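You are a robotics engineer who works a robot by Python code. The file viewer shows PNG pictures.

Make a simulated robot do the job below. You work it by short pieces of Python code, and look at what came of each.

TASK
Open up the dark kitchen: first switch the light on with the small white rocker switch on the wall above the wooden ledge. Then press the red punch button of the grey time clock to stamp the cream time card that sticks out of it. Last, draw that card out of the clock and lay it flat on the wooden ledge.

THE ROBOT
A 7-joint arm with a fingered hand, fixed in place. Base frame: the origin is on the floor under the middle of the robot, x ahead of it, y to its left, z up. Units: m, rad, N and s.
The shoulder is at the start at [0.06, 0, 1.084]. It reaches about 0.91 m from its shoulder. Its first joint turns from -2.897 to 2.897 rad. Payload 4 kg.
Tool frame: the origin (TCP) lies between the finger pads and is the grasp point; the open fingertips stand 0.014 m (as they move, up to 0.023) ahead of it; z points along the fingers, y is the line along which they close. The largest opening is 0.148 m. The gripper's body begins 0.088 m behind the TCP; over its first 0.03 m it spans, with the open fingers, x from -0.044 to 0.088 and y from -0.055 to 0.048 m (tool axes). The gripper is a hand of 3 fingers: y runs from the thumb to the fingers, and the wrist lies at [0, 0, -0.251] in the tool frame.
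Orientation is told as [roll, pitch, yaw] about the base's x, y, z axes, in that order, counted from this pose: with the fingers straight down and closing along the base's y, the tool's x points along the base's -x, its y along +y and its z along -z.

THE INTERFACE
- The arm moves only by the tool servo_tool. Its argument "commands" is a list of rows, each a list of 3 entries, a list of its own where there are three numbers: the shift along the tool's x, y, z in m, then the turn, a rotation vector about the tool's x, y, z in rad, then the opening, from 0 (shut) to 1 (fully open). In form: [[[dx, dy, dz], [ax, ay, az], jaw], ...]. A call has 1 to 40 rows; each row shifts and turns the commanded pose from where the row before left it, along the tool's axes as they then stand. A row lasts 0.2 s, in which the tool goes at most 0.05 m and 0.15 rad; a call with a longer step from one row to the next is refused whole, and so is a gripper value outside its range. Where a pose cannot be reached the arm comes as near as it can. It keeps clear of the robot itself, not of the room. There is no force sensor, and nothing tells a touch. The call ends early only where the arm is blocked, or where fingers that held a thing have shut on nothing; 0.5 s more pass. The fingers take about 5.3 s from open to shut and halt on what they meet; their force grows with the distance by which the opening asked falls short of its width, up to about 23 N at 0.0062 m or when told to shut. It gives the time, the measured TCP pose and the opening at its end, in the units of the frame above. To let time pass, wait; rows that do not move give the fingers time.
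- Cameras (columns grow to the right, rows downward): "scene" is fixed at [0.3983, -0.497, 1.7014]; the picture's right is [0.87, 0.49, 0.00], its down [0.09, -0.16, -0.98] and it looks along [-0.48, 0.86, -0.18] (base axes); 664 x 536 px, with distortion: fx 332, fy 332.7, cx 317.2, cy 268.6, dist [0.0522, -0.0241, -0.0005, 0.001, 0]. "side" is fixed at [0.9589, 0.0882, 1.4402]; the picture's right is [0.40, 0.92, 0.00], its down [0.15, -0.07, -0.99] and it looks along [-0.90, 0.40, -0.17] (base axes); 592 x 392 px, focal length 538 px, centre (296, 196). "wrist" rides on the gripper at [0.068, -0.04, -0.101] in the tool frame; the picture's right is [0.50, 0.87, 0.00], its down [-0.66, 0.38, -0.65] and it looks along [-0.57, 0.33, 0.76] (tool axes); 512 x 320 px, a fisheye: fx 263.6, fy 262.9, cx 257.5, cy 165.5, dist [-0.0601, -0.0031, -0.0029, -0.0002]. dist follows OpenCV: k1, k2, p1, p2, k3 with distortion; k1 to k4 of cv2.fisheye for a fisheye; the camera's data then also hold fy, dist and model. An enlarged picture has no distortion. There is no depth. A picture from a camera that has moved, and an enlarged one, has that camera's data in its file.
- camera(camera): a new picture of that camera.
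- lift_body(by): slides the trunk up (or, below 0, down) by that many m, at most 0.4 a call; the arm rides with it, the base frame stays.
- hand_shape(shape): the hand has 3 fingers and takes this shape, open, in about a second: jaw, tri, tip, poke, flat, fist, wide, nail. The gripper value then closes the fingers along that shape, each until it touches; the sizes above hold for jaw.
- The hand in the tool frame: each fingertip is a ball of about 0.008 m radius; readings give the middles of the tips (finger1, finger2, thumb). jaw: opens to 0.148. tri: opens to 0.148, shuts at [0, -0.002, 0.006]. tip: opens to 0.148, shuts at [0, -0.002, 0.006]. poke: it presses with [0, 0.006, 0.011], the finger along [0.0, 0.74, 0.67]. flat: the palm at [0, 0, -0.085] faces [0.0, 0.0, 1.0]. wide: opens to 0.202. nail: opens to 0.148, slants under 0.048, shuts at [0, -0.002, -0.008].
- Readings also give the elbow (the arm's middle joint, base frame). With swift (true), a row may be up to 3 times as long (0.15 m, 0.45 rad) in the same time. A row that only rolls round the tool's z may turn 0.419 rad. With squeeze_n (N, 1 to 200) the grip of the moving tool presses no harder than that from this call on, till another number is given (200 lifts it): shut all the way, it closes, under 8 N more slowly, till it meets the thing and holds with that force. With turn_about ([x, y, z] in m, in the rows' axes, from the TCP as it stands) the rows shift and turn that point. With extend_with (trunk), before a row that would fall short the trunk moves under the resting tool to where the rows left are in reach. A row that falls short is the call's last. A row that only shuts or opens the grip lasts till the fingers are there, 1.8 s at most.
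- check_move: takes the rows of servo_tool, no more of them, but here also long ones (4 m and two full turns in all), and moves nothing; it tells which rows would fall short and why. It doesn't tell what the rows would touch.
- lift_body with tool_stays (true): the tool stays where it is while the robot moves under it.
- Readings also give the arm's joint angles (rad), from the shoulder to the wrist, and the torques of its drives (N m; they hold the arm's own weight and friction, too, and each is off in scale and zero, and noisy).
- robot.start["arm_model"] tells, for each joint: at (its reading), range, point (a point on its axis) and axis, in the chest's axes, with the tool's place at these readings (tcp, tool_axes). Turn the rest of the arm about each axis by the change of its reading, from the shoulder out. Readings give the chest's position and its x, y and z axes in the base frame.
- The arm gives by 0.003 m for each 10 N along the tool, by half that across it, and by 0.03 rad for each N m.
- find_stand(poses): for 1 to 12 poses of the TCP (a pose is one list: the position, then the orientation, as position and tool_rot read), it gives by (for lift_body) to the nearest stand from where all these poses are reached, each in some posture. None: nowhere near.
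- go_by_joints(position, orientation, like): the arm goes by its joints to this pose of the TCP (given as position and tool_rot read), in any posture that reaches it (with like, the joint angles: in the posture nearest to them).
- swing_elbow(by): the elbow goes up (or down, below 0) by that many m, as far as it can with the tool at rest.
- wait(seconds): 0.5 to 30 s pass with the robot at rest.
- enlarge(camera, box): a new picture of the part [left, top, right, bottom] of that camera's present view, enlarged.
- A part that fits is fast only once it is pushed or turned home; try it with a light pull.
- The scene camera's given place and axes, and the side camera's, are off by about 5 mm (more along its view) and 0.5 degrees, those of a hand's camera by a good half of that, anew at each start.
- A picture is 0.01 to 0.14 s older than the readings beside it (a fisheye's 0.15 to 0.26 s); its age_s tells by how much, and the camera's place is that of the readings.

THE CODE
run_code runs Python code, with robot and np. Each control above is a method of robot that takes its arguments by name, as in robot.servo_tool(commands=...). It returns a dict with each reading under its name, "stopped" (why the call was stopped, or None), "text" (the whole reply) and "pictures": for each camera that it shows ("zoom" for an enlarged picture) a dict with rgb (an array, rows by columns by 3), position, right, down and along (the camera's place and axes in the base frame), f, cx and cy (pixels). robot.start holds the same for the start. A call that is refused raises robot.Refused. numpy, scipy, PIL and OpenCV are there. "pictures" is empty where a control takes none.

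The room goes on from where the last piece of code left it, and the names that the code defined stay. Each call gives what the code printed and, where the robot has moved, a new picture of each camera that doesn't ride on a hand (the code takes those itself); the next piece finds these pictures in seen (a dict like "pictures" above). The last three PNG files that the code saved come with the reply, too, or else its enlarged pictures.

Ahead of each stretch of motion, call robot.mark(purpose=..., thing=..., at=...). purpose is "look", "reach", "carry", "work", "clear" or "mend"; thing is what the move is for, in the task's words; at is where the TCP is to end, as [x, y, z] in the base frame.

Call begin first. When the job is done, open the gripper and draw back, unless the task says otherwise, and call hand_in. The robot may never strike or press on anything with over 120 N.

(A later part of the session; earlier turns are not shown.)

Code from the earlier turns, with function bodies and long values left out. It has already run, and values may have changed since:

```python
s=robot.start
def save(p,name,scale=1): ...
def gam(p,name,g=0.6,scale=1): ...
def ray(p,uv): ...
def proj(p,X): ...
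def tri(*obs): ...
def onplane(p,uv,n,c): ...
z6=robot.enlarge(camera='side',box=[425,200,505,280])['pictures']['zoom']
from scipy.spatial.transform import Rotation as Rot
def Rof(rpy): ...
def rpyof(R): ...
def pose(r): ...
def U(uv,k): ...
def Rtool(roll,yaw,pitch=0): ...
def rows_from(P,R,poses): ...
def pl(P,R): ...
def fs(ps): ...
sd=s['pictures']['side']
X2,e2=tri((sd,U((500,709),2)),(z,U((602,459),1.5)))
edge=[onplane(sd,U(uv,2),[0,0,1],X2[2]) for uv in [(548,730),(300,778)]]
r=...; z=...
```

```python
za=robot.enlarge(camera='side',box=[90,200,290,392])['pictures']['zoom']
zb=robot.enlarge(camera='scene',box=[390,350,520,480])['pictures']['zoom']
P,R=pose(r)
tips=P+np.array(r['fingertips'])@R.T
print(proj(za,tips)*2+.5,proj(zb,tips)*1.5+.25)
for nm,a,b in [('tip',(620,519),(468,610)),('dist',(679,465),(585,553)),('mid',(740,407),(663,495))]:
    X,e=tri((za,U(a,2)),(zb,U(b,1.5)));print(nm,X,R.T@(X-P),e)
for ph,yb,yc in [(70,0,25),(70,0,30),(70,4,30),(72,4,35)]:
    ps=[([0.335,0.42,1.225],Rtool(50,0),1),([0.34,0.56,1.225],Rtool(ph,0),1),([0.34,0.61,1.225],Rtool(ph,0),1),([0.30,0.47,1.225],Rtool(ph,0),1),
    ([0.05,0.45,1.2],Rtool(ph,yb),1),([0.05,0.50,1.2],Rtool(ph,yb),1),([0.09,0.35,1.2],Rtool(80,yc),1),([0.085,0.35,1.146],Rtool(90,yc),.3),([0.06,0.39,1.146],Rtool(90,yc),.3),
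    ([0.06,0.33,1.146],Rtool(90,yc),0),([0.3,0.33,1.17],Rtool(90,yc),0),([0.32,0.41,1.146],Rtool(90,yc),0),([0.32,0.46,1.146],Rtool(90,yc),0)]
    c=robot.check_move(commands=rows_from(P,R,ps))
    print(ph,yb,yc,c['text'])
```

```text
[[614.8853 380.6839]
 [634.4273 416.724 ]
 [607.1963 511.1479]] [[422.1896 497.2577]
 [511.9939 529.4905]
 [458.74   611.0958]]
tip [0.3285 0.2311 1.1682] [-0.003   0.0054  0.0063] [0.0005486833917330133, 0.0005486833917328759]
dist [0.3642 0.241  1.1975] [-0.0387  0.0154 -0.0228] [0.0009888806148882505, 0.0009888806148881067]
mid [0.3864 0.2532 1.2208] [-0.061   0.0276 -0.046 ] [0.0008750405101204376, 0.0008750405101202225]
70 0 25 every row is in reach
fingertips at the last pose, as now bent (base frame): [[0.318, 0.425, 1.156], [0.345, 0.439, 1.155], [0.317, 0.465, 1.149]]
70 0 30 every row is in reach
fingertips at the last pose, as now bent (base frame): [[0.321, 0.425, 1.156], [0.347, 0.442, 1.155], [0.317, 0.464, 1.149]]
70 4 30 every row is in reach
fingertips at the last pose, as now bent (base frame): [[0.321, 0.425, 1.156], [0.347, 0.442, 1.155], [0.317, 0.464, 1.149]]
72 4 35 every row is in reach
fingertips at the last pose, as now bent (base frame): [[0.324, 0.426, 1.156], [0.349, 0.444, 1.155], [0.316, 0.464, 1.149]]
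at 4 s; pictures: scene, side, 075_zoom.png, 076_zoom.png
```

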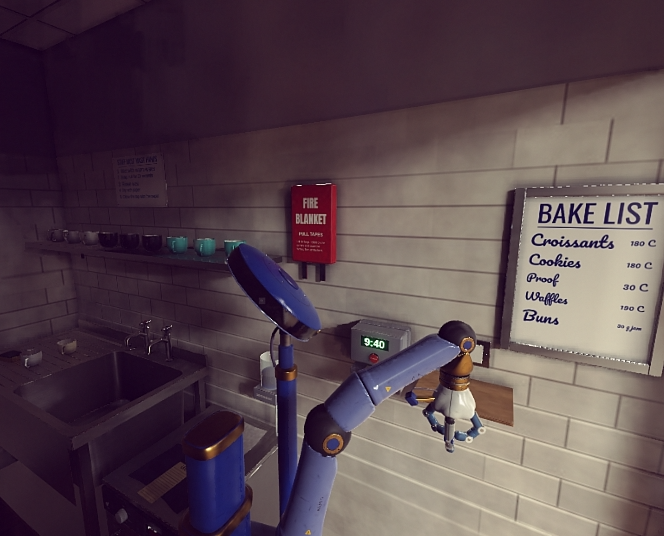

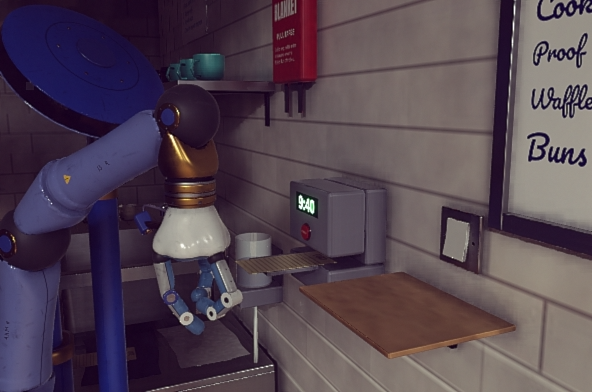

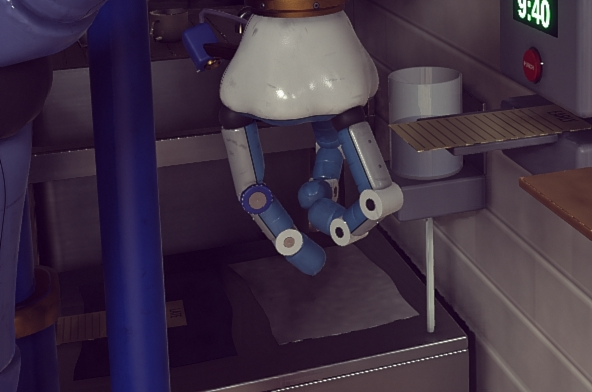

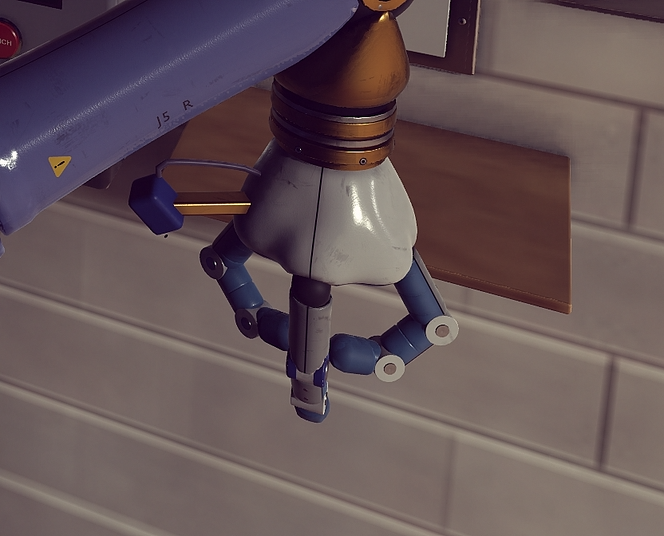

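```python
from scipy.interpolate import PchipInterpolator
def smooth(P,R,j0,keys,v=0.04,w=0.12,nmin=2):
    Ps=np.array([P]+[k[0] for k in keys],float);Rs=[R]+[k[1] for k in keys];js=np.array([j0]+[k[2] for k in keys],float)
    E=np.unwrap(np.array([rpyof(x) for x in Rs]),axis=0)
    seg=[max(np.linalg.norm(Ps[i+1]-Ps[i])/v,Rot.from_matrix(Rs[i].T@Rs[i+1]).magnitude()/w,1e-3) for i in range(len(keys))]
    t=np.concatenate([[0],np.cumsum(seg)])
    f=PchipInterpolator(t,np.c_[Ps,E,js])
    n=max(nmin,int(np.ceil(t[-1]))+2)
    while True:
        wt=np.minimum(1,np.minimum(np.arange(1,n+1),np.arange(n,0,-1))/3.)
        q=f(np.cumsum(wt)/wt.sum()*t[-1])
        ps=[(x[:3],Rof(x[3:6]),float(np.clip(x[6],0,1))) for x in q]
        rows=rows_from(P,R,ps)
        if max(np.linalg.norm(a[0]) for a in rows)<0.048 and max(np.linalg.norm(a[1]) for a in rows)<0.145: return ps
        n+=1
def go(ps,**kw):
    global r
    P,R=pose(r)
    rows=rows_from(P,R,ps)
    c=robot.check_move(commands=rows)
    if 'every row is in reach' not in c['text']:
        print('NOT MOVED',c['text']);raise RuntimeError('reach')
    r=robot.servo_tool(commands=rows,**kw)
    print(len(rows),'rows; aim',np.array(ps[-1][0]),rpyof(ps[-1][1]));print(r['text'])
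    return r
def zoomat(cam,X,half,name=None,g=0.8):
    c=proj(s['pictures'][cam],X)[0]
    W,H=(592,392) if cam=='side' else (664,536)
    hh=half*H/W
    box=[int(max(0,c[0]-half)),int(max(0,c[1]-hh)),int(min(W,c[0]+half)),int(min(H,c[1]+hh))]
    z=robot.enlarge(camera=cam,box=box)['pictures']['zoom']
    if name: gam(z,name,g,2 if cam=='side' else 1.5)
    return z
tipT=np.array(r['fingertips'][2])
Rp=Rtool(70,0)
tgt=np.array([0.339,0.588,1.224])-Rp@tipT
P,R=pose(r)
ps=smooth(P,R,1,[([0.332,0.39,1.222],Rtool(40,0),1),(tgt,Rp,1)])
robot.mark(purpose='reach',thing='white rocker switch',at=tgt.tolist())
go(ps)
za=zoomat('side',[0.339,0.59,1.235],65,'a.png',0.6);zb=zoomat('scene',[0.339,0.59,1.235],55,'b.png',0.6)
w1=robot.camera(camera='wrist')['pictures']['wrist'];gam(w1,'c.png',0.7,2)
P,R=pose(r);tips=P+np.array(r['fingertips'])@R.T
print(tips,proj(za,tips)*2+.5,proj(zb,tips)*1.5+.25,proj(w1,tips)*2+.5)
```

```text
13 rows; aim [0.3388 0.5828 1.2239] [1.2217 0.     0.    ]
time_s: 7.3
position: [0.3351, 0.5826, 1.2244]
tool_rot: [1.224, -0.001, 0.004]
width: 0.0001
shape: poke
fingertips: [[0.0176, 0.0086, -0.033], [-0.0169, 0.0101, -0.0323], [-0.0001, -0.0001, 0.0058]]
joint angles: [-0.737, 0.278, 0.222, 1.187, 0.859, 0.775, -0.998]
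joint torques: [-0.43, -13.71, -0.25, -6.17, 0.54, -0.54, 0.15]
elbow: [0.1481, 0.0909, 1.2393]
joints allow a turn about the tool's z of: [4.014, -2.094]
trunk travel left (down, up): [-0.359, 0.231]
chest position: [-0.0005, 0.0009, 0.9225]
chest axes: [[1.0, 0.0, 0.0], [0.0, 1.0, -0.0001], [0.0, 0.0001, 1.0]]
[[0.3176 0.5544 1.2437]
 [0.3521 0.5557 1.2449]
 [0.3352 0.588  1.2223]] [[333.9066 336.5833]
 [472.237  378.0856]
 [565.2098 468.1045]] [[428.3401 408.2978]
 [541.3192 426.1558]
 [489.9004 439.2785]] [[602.5747 372.852 ]
 [515.6933 465.8061]
 [514.0589 294.1269]]
at 7 s; pictures: scene, side, a.png, b.png, c.png
```

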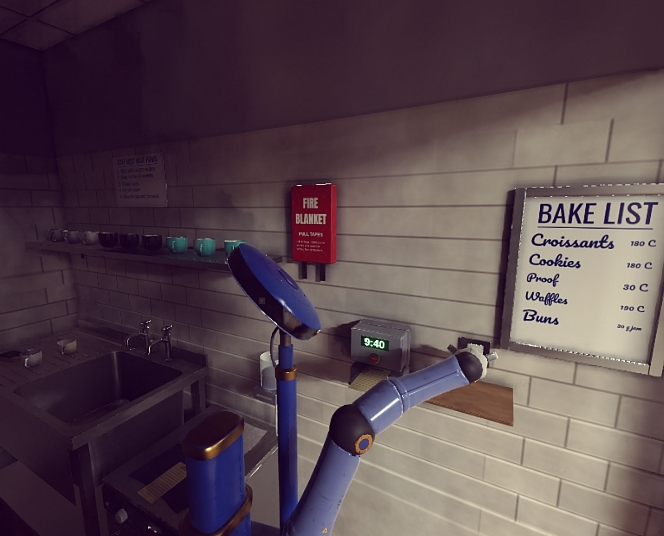

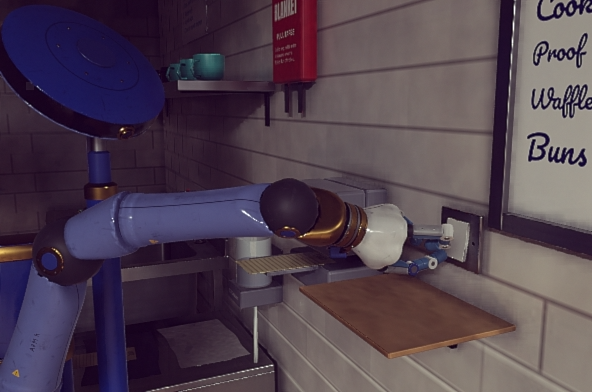

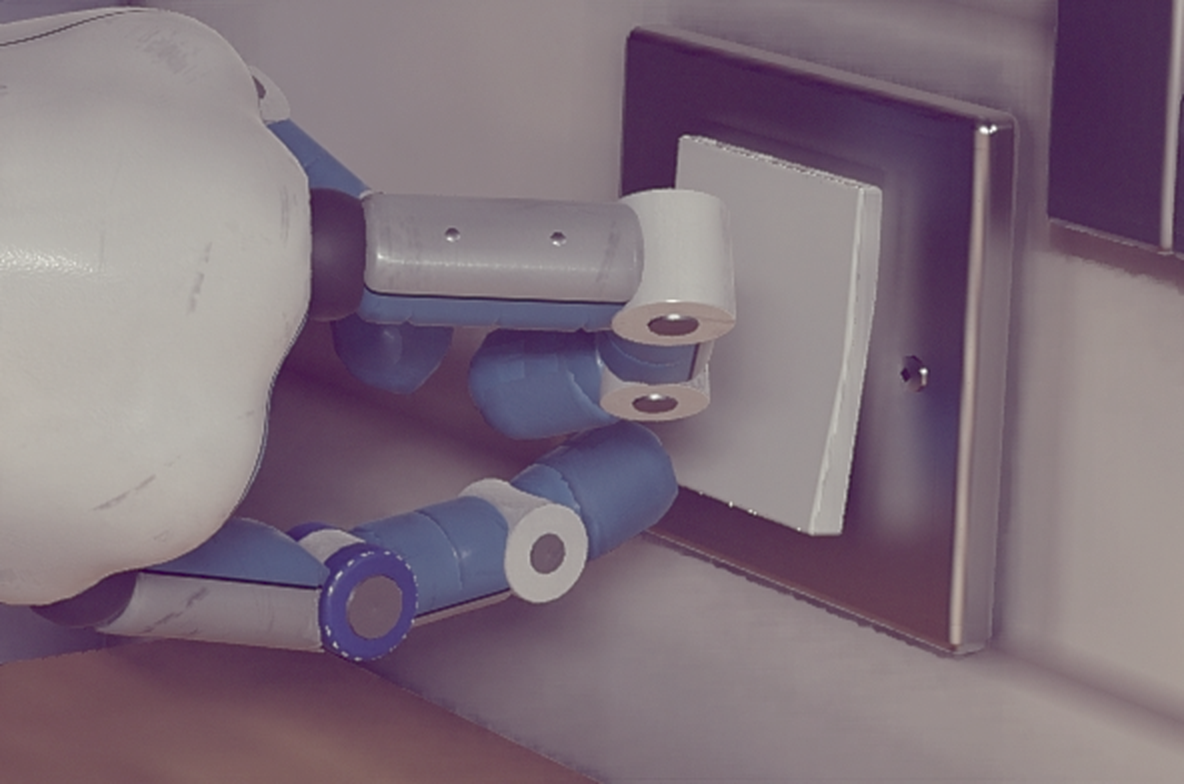

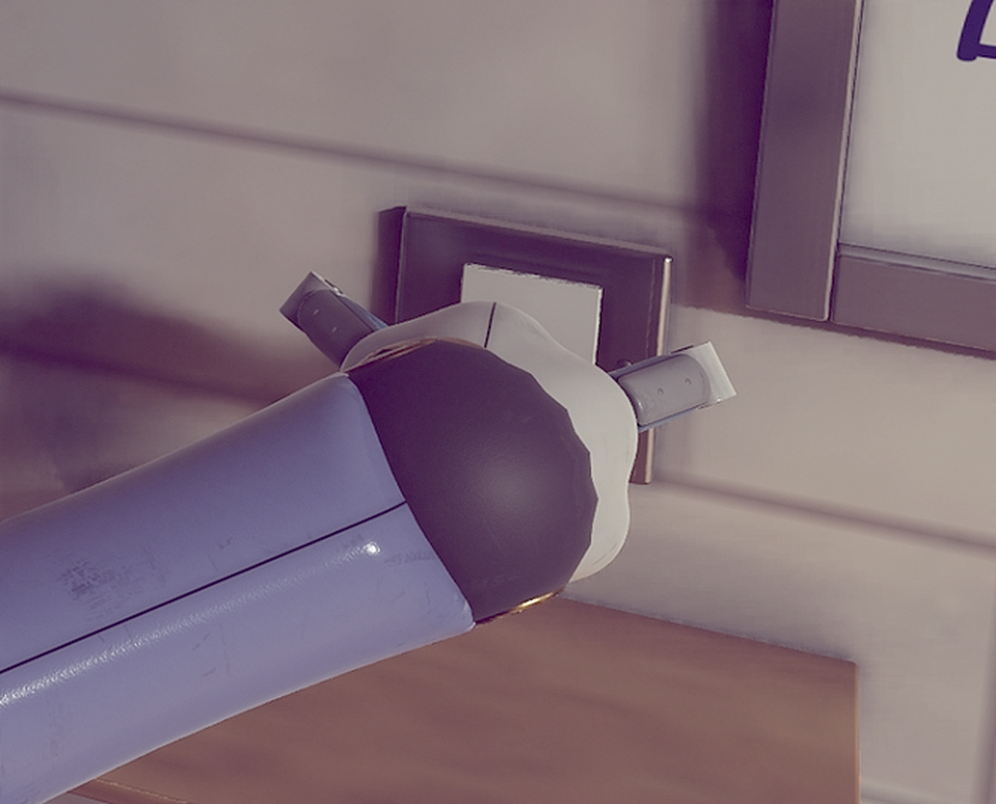

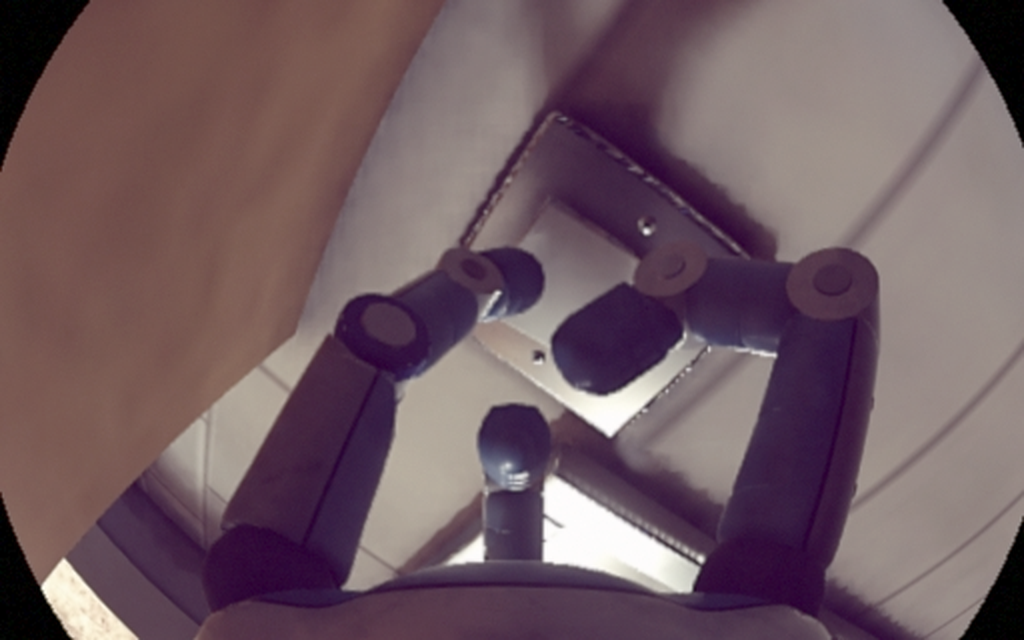

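```python
from scipy.optimize import least_squares
scr_r=onplane(z6,U((672,432),2),[0,1,0],0.6238);print(scr_r)
pts=np.array([[0.2999,0.6263,1.2004],[0.3106,0.6238,1.2432],scr_r,[0.32,0.614,1.216],[0.3845,0.6275,1.2855],[0.4528,0.6325,1.1485]])
uv=np.array([U(x,2) for x in [(553,114),(647,226),(538,356),(549,199),(612,436),(295,335)]])
f=least_squares(lambda d:(proj(w1,pts+d)-uv).ravel(),np.zeros(3));print(f.x,f.fun.reshape(-1,2))
zw=robot.enlarge(camera='wrist',box=[200,40,400,230])['pictures']['zoom'];gam(zw,'a.png',0.7,2)
print(w1['position'],zw['position'],P+R@np.array([0.068,-0.04,-0.101]))
print(proj(zw,pts+f.x)*2+.5,proj(zw,tips)*2+.5)
print(robot.camera(camera='wrist')['text'])
for x in (0.335,0.340,0.345): print(onplane(za,U((625,478),2),[1,0,0],x))
```

```text
[0.3742 0.6238 1.2436]
[ 0.0008  0.0036 -0.0007] [[-0.6876 -0.6434]
 [ 0.0162 -0.9738]
 [ 0.0072  1.2734]
 [ 0.273   1.743 ]
 [ 0.8942 -2.1303]
 [-0.5617  0.5338]]
[0.267  0.4748 1.2218] [0.267  0.4748 1.2218] [0.2675 0.4737 1.221 ]
[[ 348.0572  201.9291]
 [ 551.0591  457.8103]
 [ 314.2713  745.9955]
 [ 339.8437  415.7898]
 [ 476.552   903.4649]
 [-225.0557  700.0824]] [[449.9077 776.6613]
 [268.1098 975.3559]
 [264.7184 612.3695]]
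taken
[0.335  0.6004 1.2192]
[0.34   0.5963 1.221 ]
[0.345  0.5922 1.2228]
at 7 s; pictures: a.png
```

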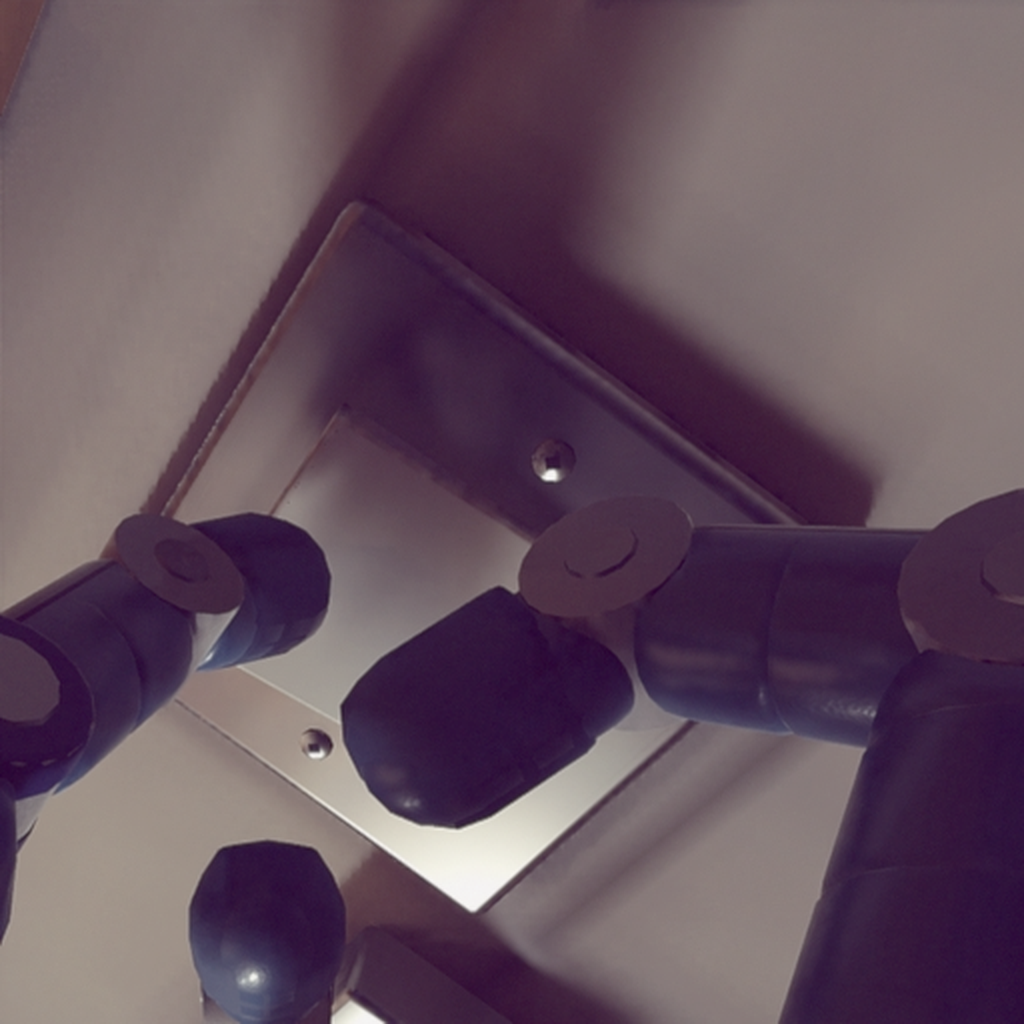

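```python
K,e=tri((za,U((676,266),2)),(zb,U((712,372),1.5)));KL=onplane(zb,U((304,297),1.5),[0,1,0],K[1])
xm=(K[0]+KL[0])/2;T=onplane(za,U((625,478),2),[1,0,0],xm);print(K,e,KL,T)
gap=0.6152-T[1]-0.0085;print('gap',gap)
assert 0.008<gap<0.016
P,R=pose(r)
end=P+np.array([0,gap+0.0065,0.001])
robot.mark(purpose='work',thing='white rocker switch',at=end.tolist())
ps=[(P+(end-P)*k,R,1) for k in (0.3,0.6,0.82,1.0)]
go(ps)
za=zoomat('side',[0.339,0.59,1.235],65,'a.png',0.8)
```

```text
[0.3998 0.5551 1.2743] [0.0009946038267224023, 0.0009946038267229513] [0.2759 0.5551 1.2745] [0.3379 0.5981 1.2202]
gap 0.008619859981783003
4 rows; aim [0.3351 0.5977 1.2254] [ 1.224 -0.001  0.004]
time_s: 8.5
position: [0.3379, 0.5975, 1.2253]
tool_rot: [1.222, -0.003, 0.004]
width: 0.0001
shape: poke
fingertips: [[0.0176, 0.0086, -0.033], [-0.0169, 0.0101, -0.0323], [-0.0007, -0.001, 0.0073]]
joint angles: [-0.768, 0.325, 0.216, 1.121, 0.815, 0.771, -0.956]
joint torques: [-1.78, -13.94, 0.22, -6.67, 0.76, -0.89, 0.18]
elbow: [0.1583, 0.1037, 1.234]
joints allow a turn about the tool's z of: [4.014, -2.094]
trunk travel left (down, up): [-0.359, 0.231]
chest position: [-0.0005, 0.0004, 0.9225]
chest axes: [[1.0, -0.0002, 0.0], [0.0002, 1.0, 0.0004], [0.0, -0.0004, 1.0]]
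at 8 s; pictures: scene, side, a.png
```

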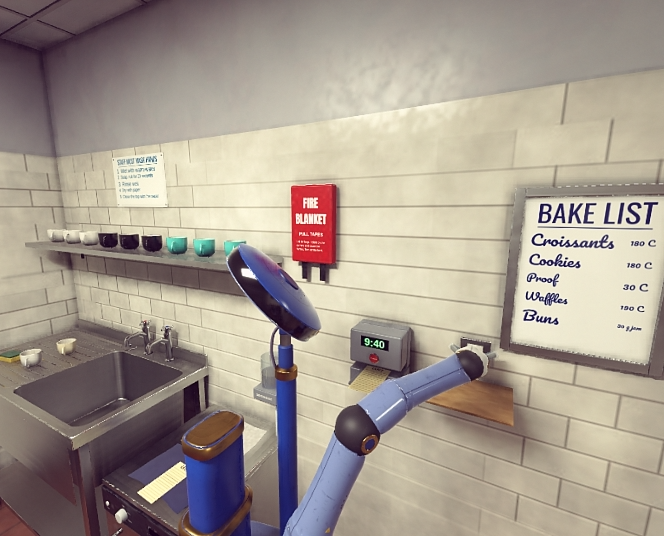

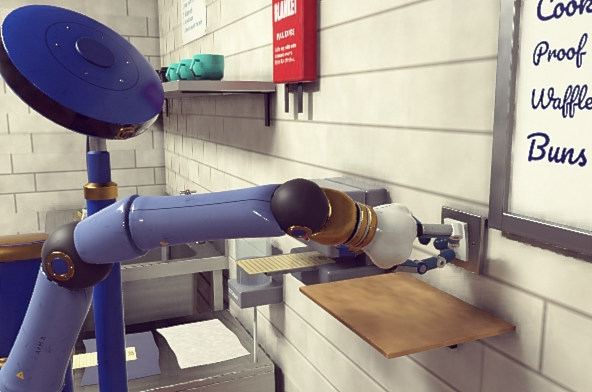

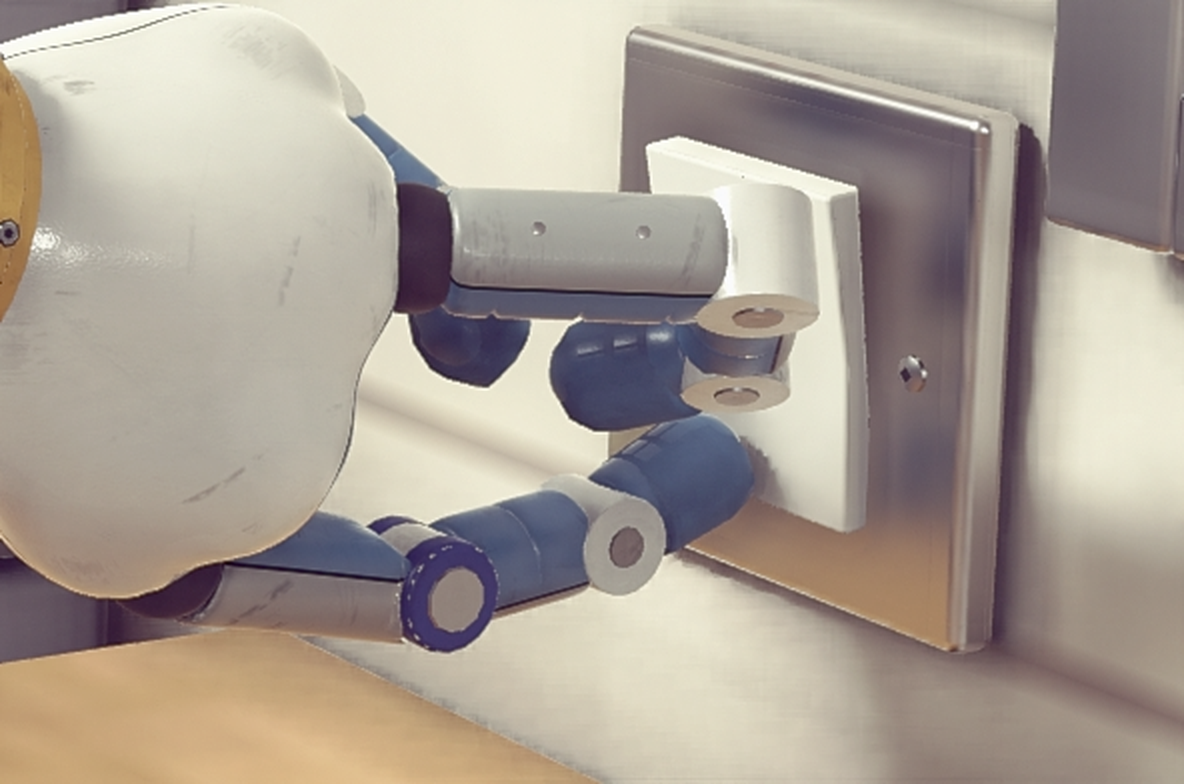

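```python
zc0=zoomat('side',[0.056,0.47,1.165],60);zc1=zoomat('scene',[0.056,0.47,1.17],45)
P,R=pose(r)
Rb=Rtool(70,2)
tgt=np.array([0.047,0.469,1.204])
ps=smooth(P,R,1,[([0.325,0.54,1.226],Rp,1),([0.245,0.468,1.222],Rp,1),([0.12,0.452,1.21],Rb,1),(tgt,Rb,1)])
robot.mark(purpose='reach',thing='red punch button',at=tgt.tolist())
go(ps)
B=[0.05,0.49,1.2]
za=zoomat('side',B,55,'a.png',0.9);zb=zoomat('scene',B,55,'b.png',0.9)
w2=robot.camera(camera='wrist')['pictures']['wrist'];gam(w2,'c.png',0.8,2)
P,R=pose(r);tips=P+np.array(r['fingertips'])@R.T
print(tips,proj(za,tips)*2+.5,proj(zb,tips)*1.5+.25,proj(w2,tips)*2+.5)
```

```text
12 rows; aim [0.047 0.469 1.204] [ 1.2217 -0.      0.0349]
time_s: 11.3
position: [0.0473, 0.4719, 1.2037]
tool_rot: [1.221, 0.009, 0.03]
width: 0.0001
shape: poke
fingertips: [[0.0176, 0.0086, -0.033], [-0.0169, 0.0101, -0.0323], [0.0006, -0.0005, 0.006]]
joint angles: [-0.7, -0.48, 0.55, 1.934, 0.991, 0.559, -0.799]
joint torques: [-1.26, -0.21, -3.3, -6.68, 0.35, -0.55, 0.16]
elbow: [-0.0491, -0.0681, 1.2356]
joints allow a turn about the tool's z of: [0.349, -3.84]
trunk travel left (down, up): [-0.359, 0.231]
chest position: [-0.0005, 0.0009, 0.9225]
chest axes: [[1.0, 0.0, 0.0], [0.0, 1.0, -0.0001], [0.0, 0.0001, 1.0]]
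[[0.0307 0.4433 1.2232]
 [0.0652 0.4455 1.2241]
 [0.0465 0.4773 1.2012]] [[311.7818 268.0507]
 [396.6107 301.6015]
 [525.6239 391.5885]] [[410.7062 384.2409]
 [505.5312 401.142 ]
 [485.4761 414.1617]] [[601.5155 366.9665]
 [515.8735 459.1081]
 [514.3503 287.2697]]
at 11 s; pictures: scene, side, a.png, b.png, c.png
```

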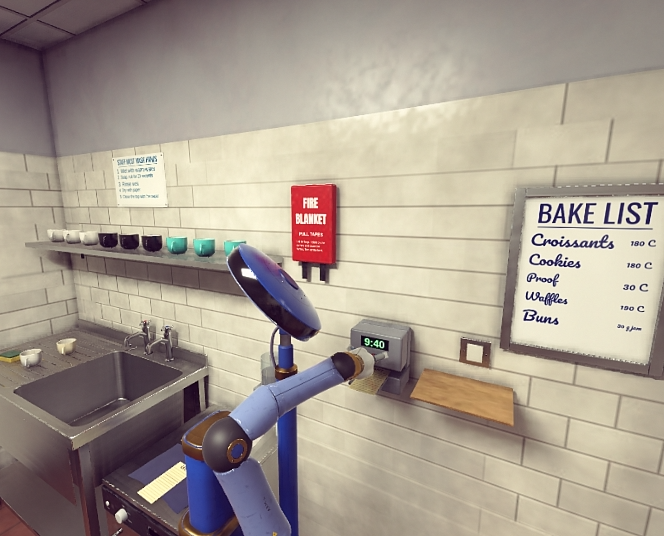

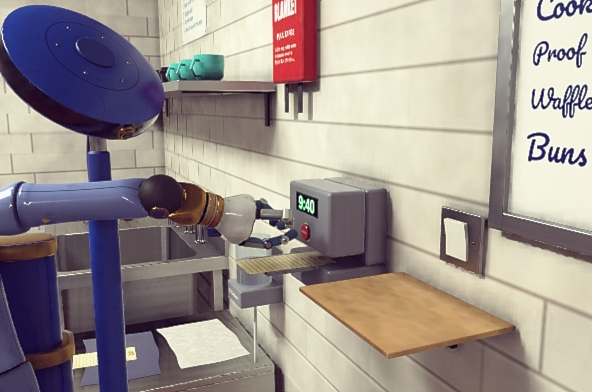

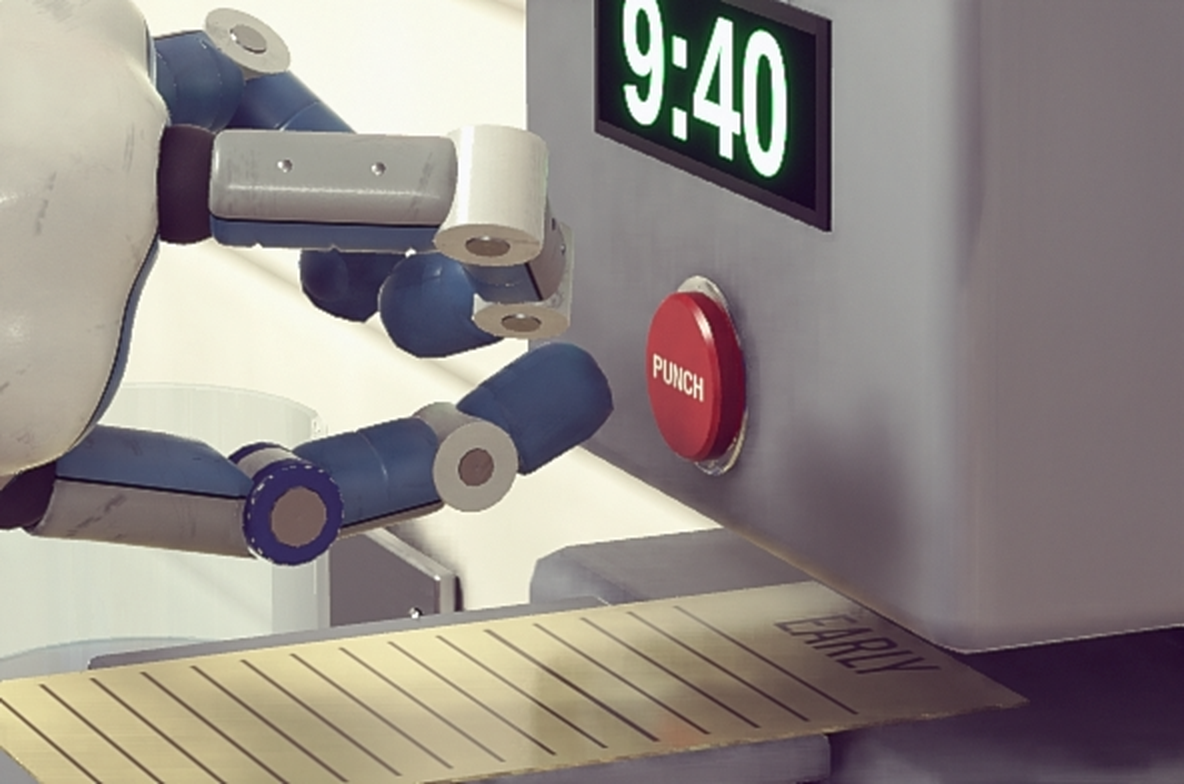

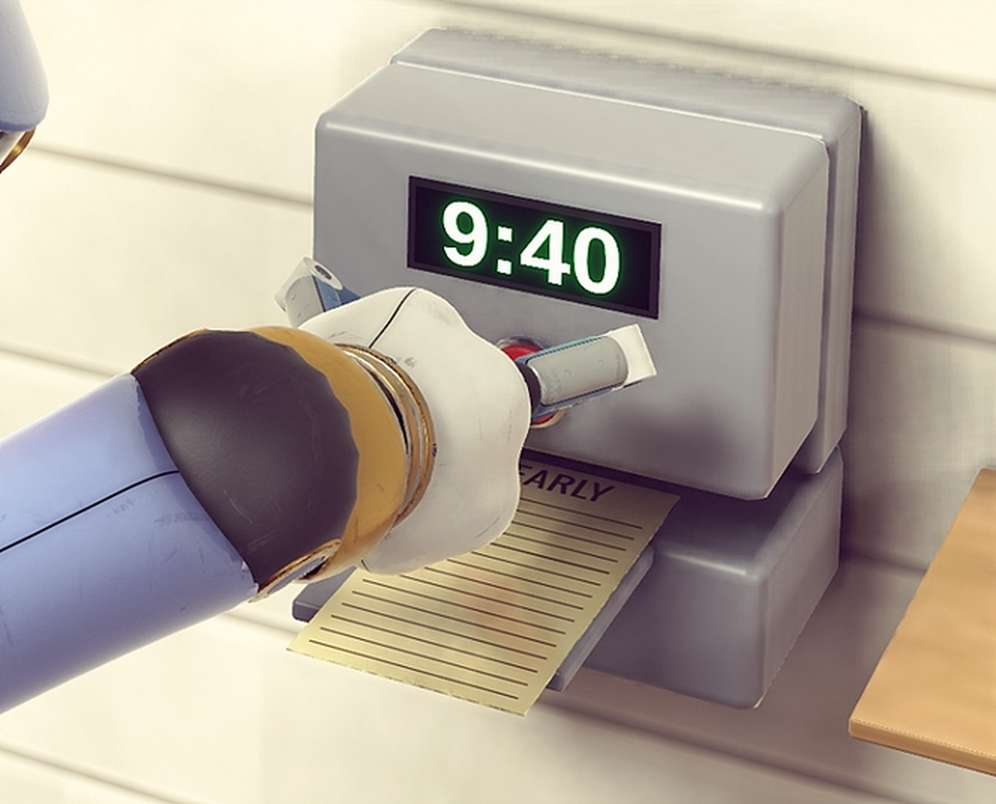

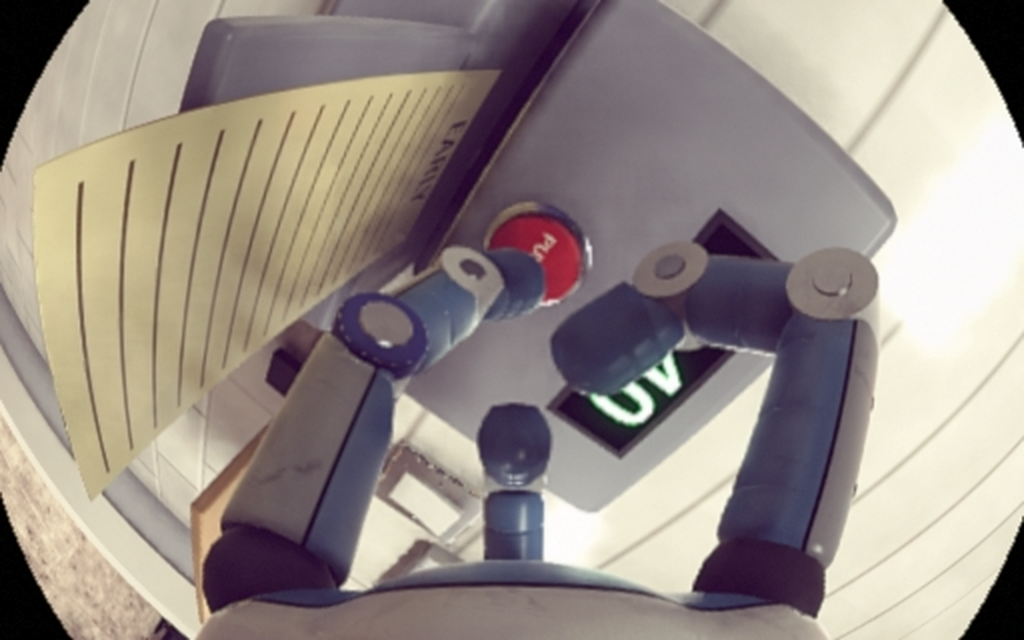

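```python
K,e=tri((za,U((496,192),2)),(zb,U((632,354),1.5)));KL=onplane(zb,U((305,285),1.5),[0,1,0],K[1]-0.124*0.03)
xm=(K[0]+KL[0])/2-0.001;T=onplane(za,U((566,390),2),[1,0,0],xm);print(K,e,KL,T,tips[2])
print('tip front',onplane(za,U((612,395),2),[1,0,0],xm))
print('button',onplane(za,U((678,377),2),[1,0,0],0.0502),'bezel',onplane(za,U((706,375),2),[1,0,0],0.0502))
print('display',tri((za,U((831,231),2)),(zb,U((657,319),1.5))),tri((za,U((595,131),2)),(zb,U((407,267),1.5))))
D1=tri((za,U((831,231),2)),(zb,U((657,319),1.5)))[0];D2=tri((za,U((831,20),2)),(zb,U((661,224),1.5)))[0]
pts=np.array([[0.0137,0.3787,1.1493],[0.0988,0.379,1.1494],[0.0132,0.5505,1.1497],D1,D2,[0.0502,0.505,1.2015]])
uv=np.array([U(x,2) for x in [(34,168),(91,501),(501,70),(547,406),(621,458),(535,260)]])
f=least_squares(lambda d:(proj(w2,pts+d)-uv).ravel(),np.zeros(3));print(f.x,f.fun.reshape(-1,2))
za_b,zb_b=za,zb;rb=r
```

```text
[0.1096 0.4454 1.2517] [0.0002468274164517275, 0.0002468274164516084] [-0.0098  0.4417  1.2525] [0.0489 0.4841 1.2013] [0.0465 0.4773 1.2012]
tip front [0.0489 0.493  1.1996]
button [0.0502 0.5052 1.202 ] bezel [0.0502 0.5107 1.2018]
display (array([0.0982, 0.5113, 1.2367]), [0.0005424945636638825, 0.0005424945636638769]) (array([0.0021, 0.51  , 1.2368]), [0.0006933490575889474, 0.0006933490575887967])
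[ 0.0011  0.0029 -0.0007] [[-0.3741  0.8973]
 [ 0.2051  0.1363]
 [ 0.2137 -0.2783]
 [ 0.3981 -1.1048]
 [ 1.0653 -1.2506]
 [-0.6484 -0.6491]]
at 11 s; pictures: none, as the robot has not moved
```

```python
P,R=pose(r)
end=P+np.array([0.001,0.018,0.001])
robot.mark(purpose='work',thing='red punch button',at=end.tolist())
go([(P+(end-P)*k,R,1) for k in (0.3,0.6,0.82,1.0)])
za=zoomat('side',B,55,'a.png',0.9);zb=zoomat('scene',B,55,'b.png',0.9)
w3=robot.camera(camera='wrist')['pictures']['wrist'];gam(w3,'c.png',0.8,2)
```

```text
4 rows; aim [0.0483 0.4899 1.2047] [1.221 0.009 0.03 ]
time_s: 12.4
position: [0.047, 0.4874, 1.2056]
tool_rot: [1.221, 0.009, 0.03]
width: 0.0001
shape: poke
fingertips: [[0.0176, 0.0086, -0.033], [-0.0169, 0.0101, -0.0323], [0.0006, -0.0005, 0.006]]
joint angles: [-0.668, -0.431, 0.6, 1.888, 0.963, 0.534, -0.775]
joint torques: [-1.33, -0.93, -2.67, -6.51, 0.48, -0.83, 0.1]
elbow: [-0.0415, -0.0567, 1.2411]
joints allow a turn about the tool's z of: [0.524, -3.84]
trunk travel left (down, up): [-0.359, 0.231]
chest position: [-0.0006, 0.0006, 0.9225]
chest axes: [[1.0, 0.0, 0.0001], [0.0, 1.0, 0.0003], [-0.0001, -0.0003, 1.0]]
at 12 s; pictures: scene, side, a.png, b.png, c.png
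```

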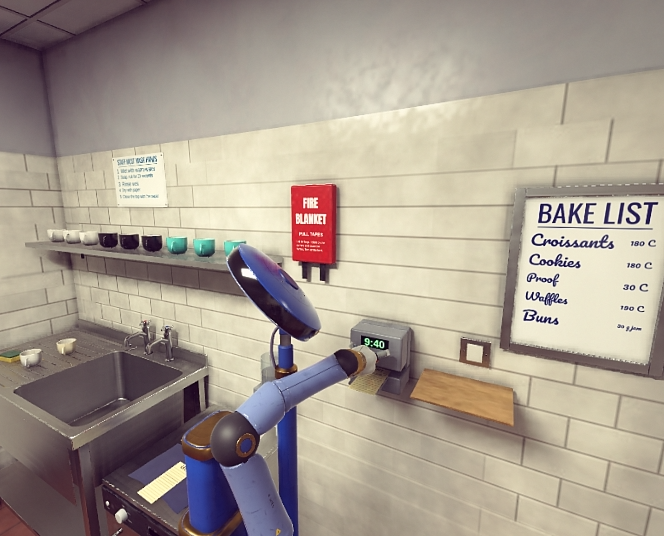

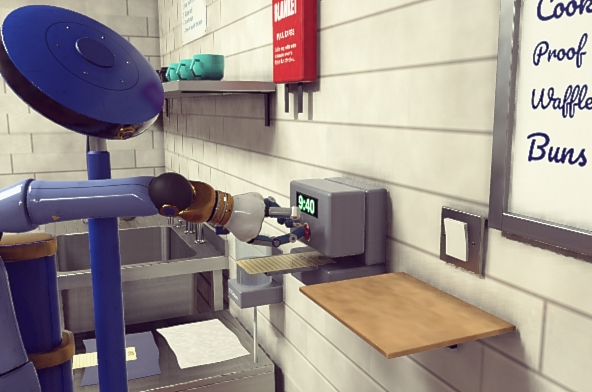

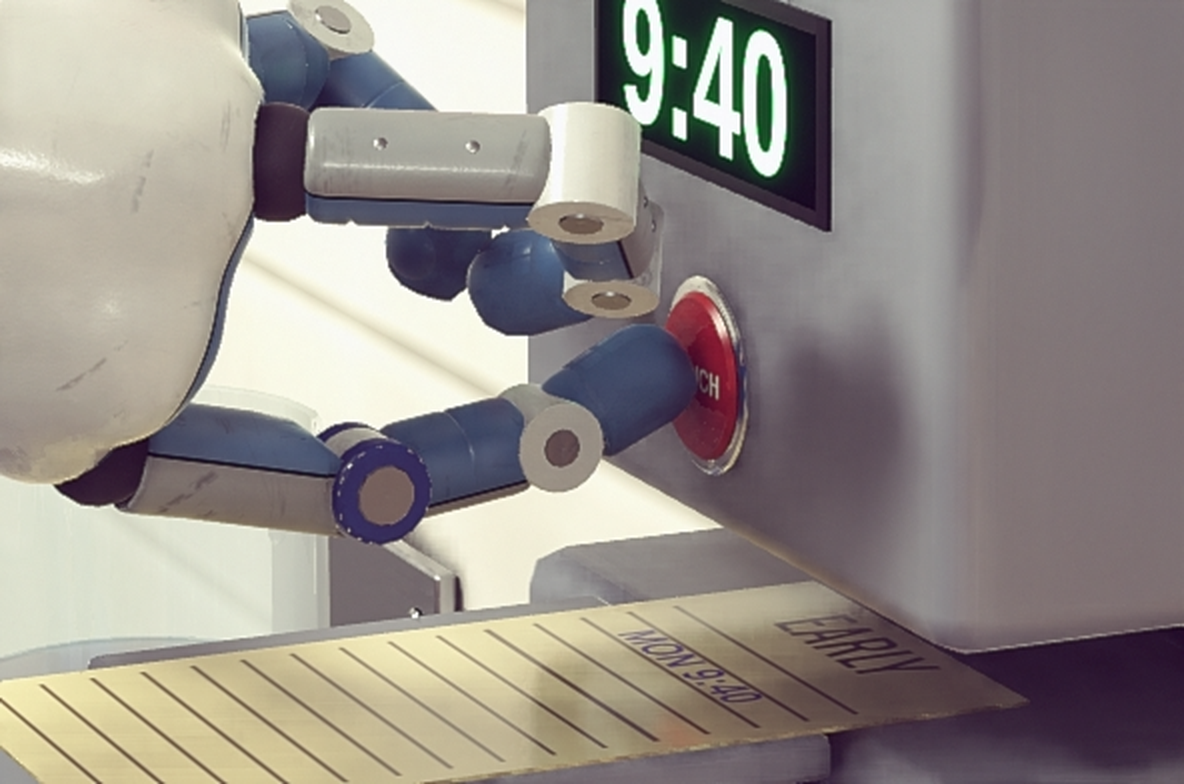

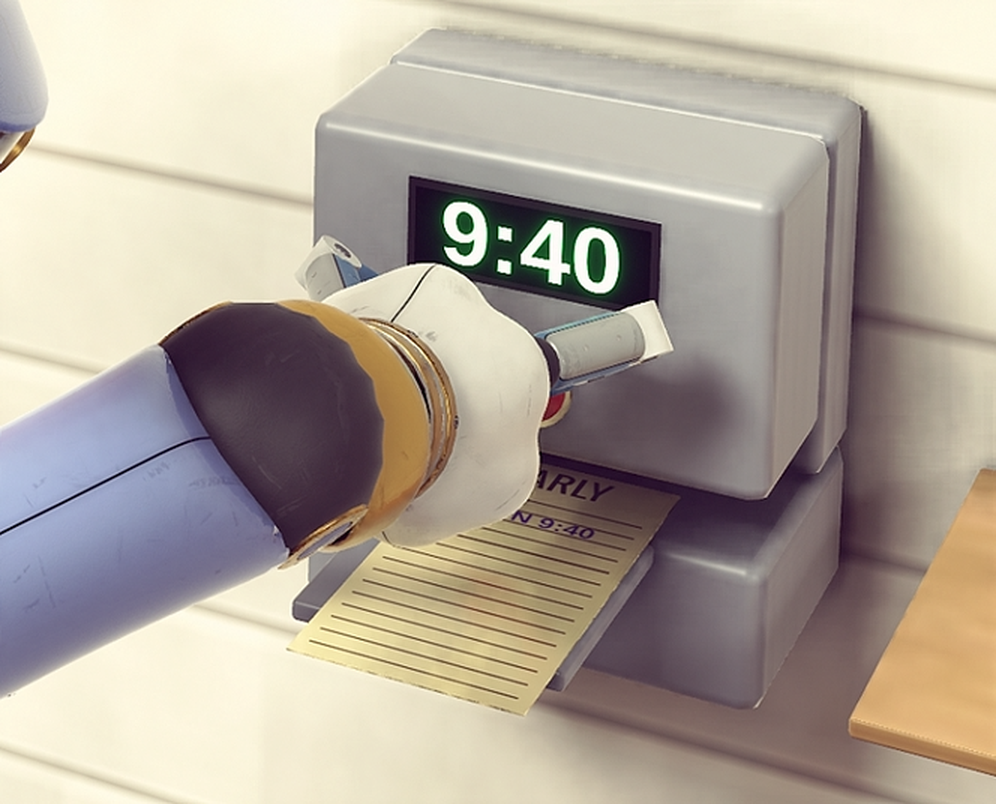

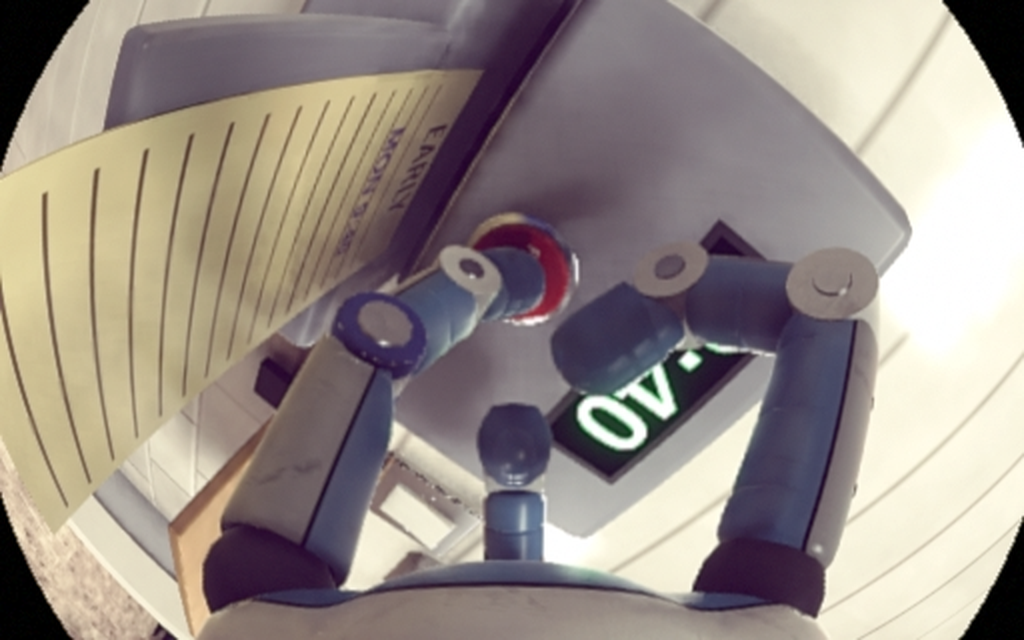

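```python
P,R=pose(r)
Rg=Rtool(90,27)
tgt=np.array([0.078,0.336,1.153])
ps=smooth(P,R,1,[([0.050,0.445,1.207],Rtool(71,6),1),([0.068,0.362,1.203],Rtool(80,20),1),(tgt,Rg,1)])
rest=[([0.058,0.385,1.152],Rg,.3),([0.058,0.33,1.153],Rg,0),([0.15,0.325,1.165],Rg,0),([0.3,0.35,1.17],Rg,0),([0.32,0.405,1.15],Rg,0),([0.32,0.46,1.15],Rg,0)]
c=robot.check_move(commands=rows_from(P,R,ps+rest));print(c['text'])
assert 'every row' in c['text']
robot.mark(purpose='reach',thing='cream time card',at=tgt.tolist())
go(ps)
r=robot.hand_shape(shape='jaw');print(r['text'])
C=[0.07,0.37,1.15]
za=zoomat('side',C,85,'a.png',0.9);zb=zoomat('scene',C,55,'b.png',0.9)
w4=robot.camera(camera='wrist')['pictures']['wrist'];gam(w4,'c.png',0.8,2)
P,R=pose(r);tips=P+np.array(r['fingertips'])@R.T
print(tips,proj(za,tips)*2+.5,proj(zb,tips)*1.5+.25,proj(w4,tips)*2+.5)
```

```text
every row is in reach
fingertips at the last pose, as now bent (base frame): [[0.321, 0.425, 1.161], [0.351, 0.441, 1.162], [0.318, 0.467, 1.152]]
8 rows; aim [0.078 0.336 1.153] [1.5708 0.     0.4712]
time_s: 14.4
position: [0.0797, 0.338, 1.1531]
tool_rot: [1.57, -0.007, 0.473]
width: 0.0001
shape: poke
fingertips: [[0.0176, 0.0086, -0.033], [-0.0169, 0.0101, -0.0323], [0.0006, -0.0005, 0.006]]
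joint angles: [-1.143, -0.565, -0.279, 2.464, 1.588, 1.114, -1.96]
joint torques: [-0.37, -0.78, -0.31, -6.28, 0.77, 0.32, 0.16]
elbow: [0.0088, -0.143, 1.2292]
joints allow a turn about the tool's z of: [4.887, -1.047]
trunk travel left (down, up): [-0.359, 0.231]
chest position: [-0.0006, 0.0009, 0.9226]
chest axes: [[1.0, 0.0, 0.0001], [0.0, 1.0, -0.0001], [-0.0001, 0.0001, 1.0]]
time_s: 15.3
position: [0.0798, 0.3379, 1.1533]
tool_rot: [1.568, -0.007, 0.471]
width: 0.1458
shape: jaw
fingertips: [[0.0694, 0.0396, 0.0055], [-0.07, 0.0401, 0.0062], [0.0003, -0.0819, 0.0075]]
joint angles: [-1.141, -0.565, -0.278, 2.461, 1.583, 1.114, -1.953]
joint torques: [-0.86, -0.59, -0.57, -6.05, 0.79, 0.37, 0.17]
elbow: [0.0066, -0.1387, 1.2274]
trunk travel left (down, up): [-0.359, 0.231]
chest position: [-0.0005, 0.0009, 0.9226]
chest axes: [[1.0, 0.0, 0.0], [0.0, 1.0, -0.0001], [0.0, 0.0001, 1.0]]
[[0.0152 0.3113 1.1924]
 [0.1391 0.3752 1.1939]
 [0.0767 0.3445 1.0714]] [[316.4808 208.9479]
 [704.1339 295.3281]
 [516.0423 709.1608]] [[280.4938 328.7372]
 [718.7357 332.9653]
 [490.0971 670.7753]] [[801.7887 169.0197]
 [516.7259 472.4613]
 [230.6076 162.8918]]
at 15 s; pictures: scene, side, a.png, b.png, c.png
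```

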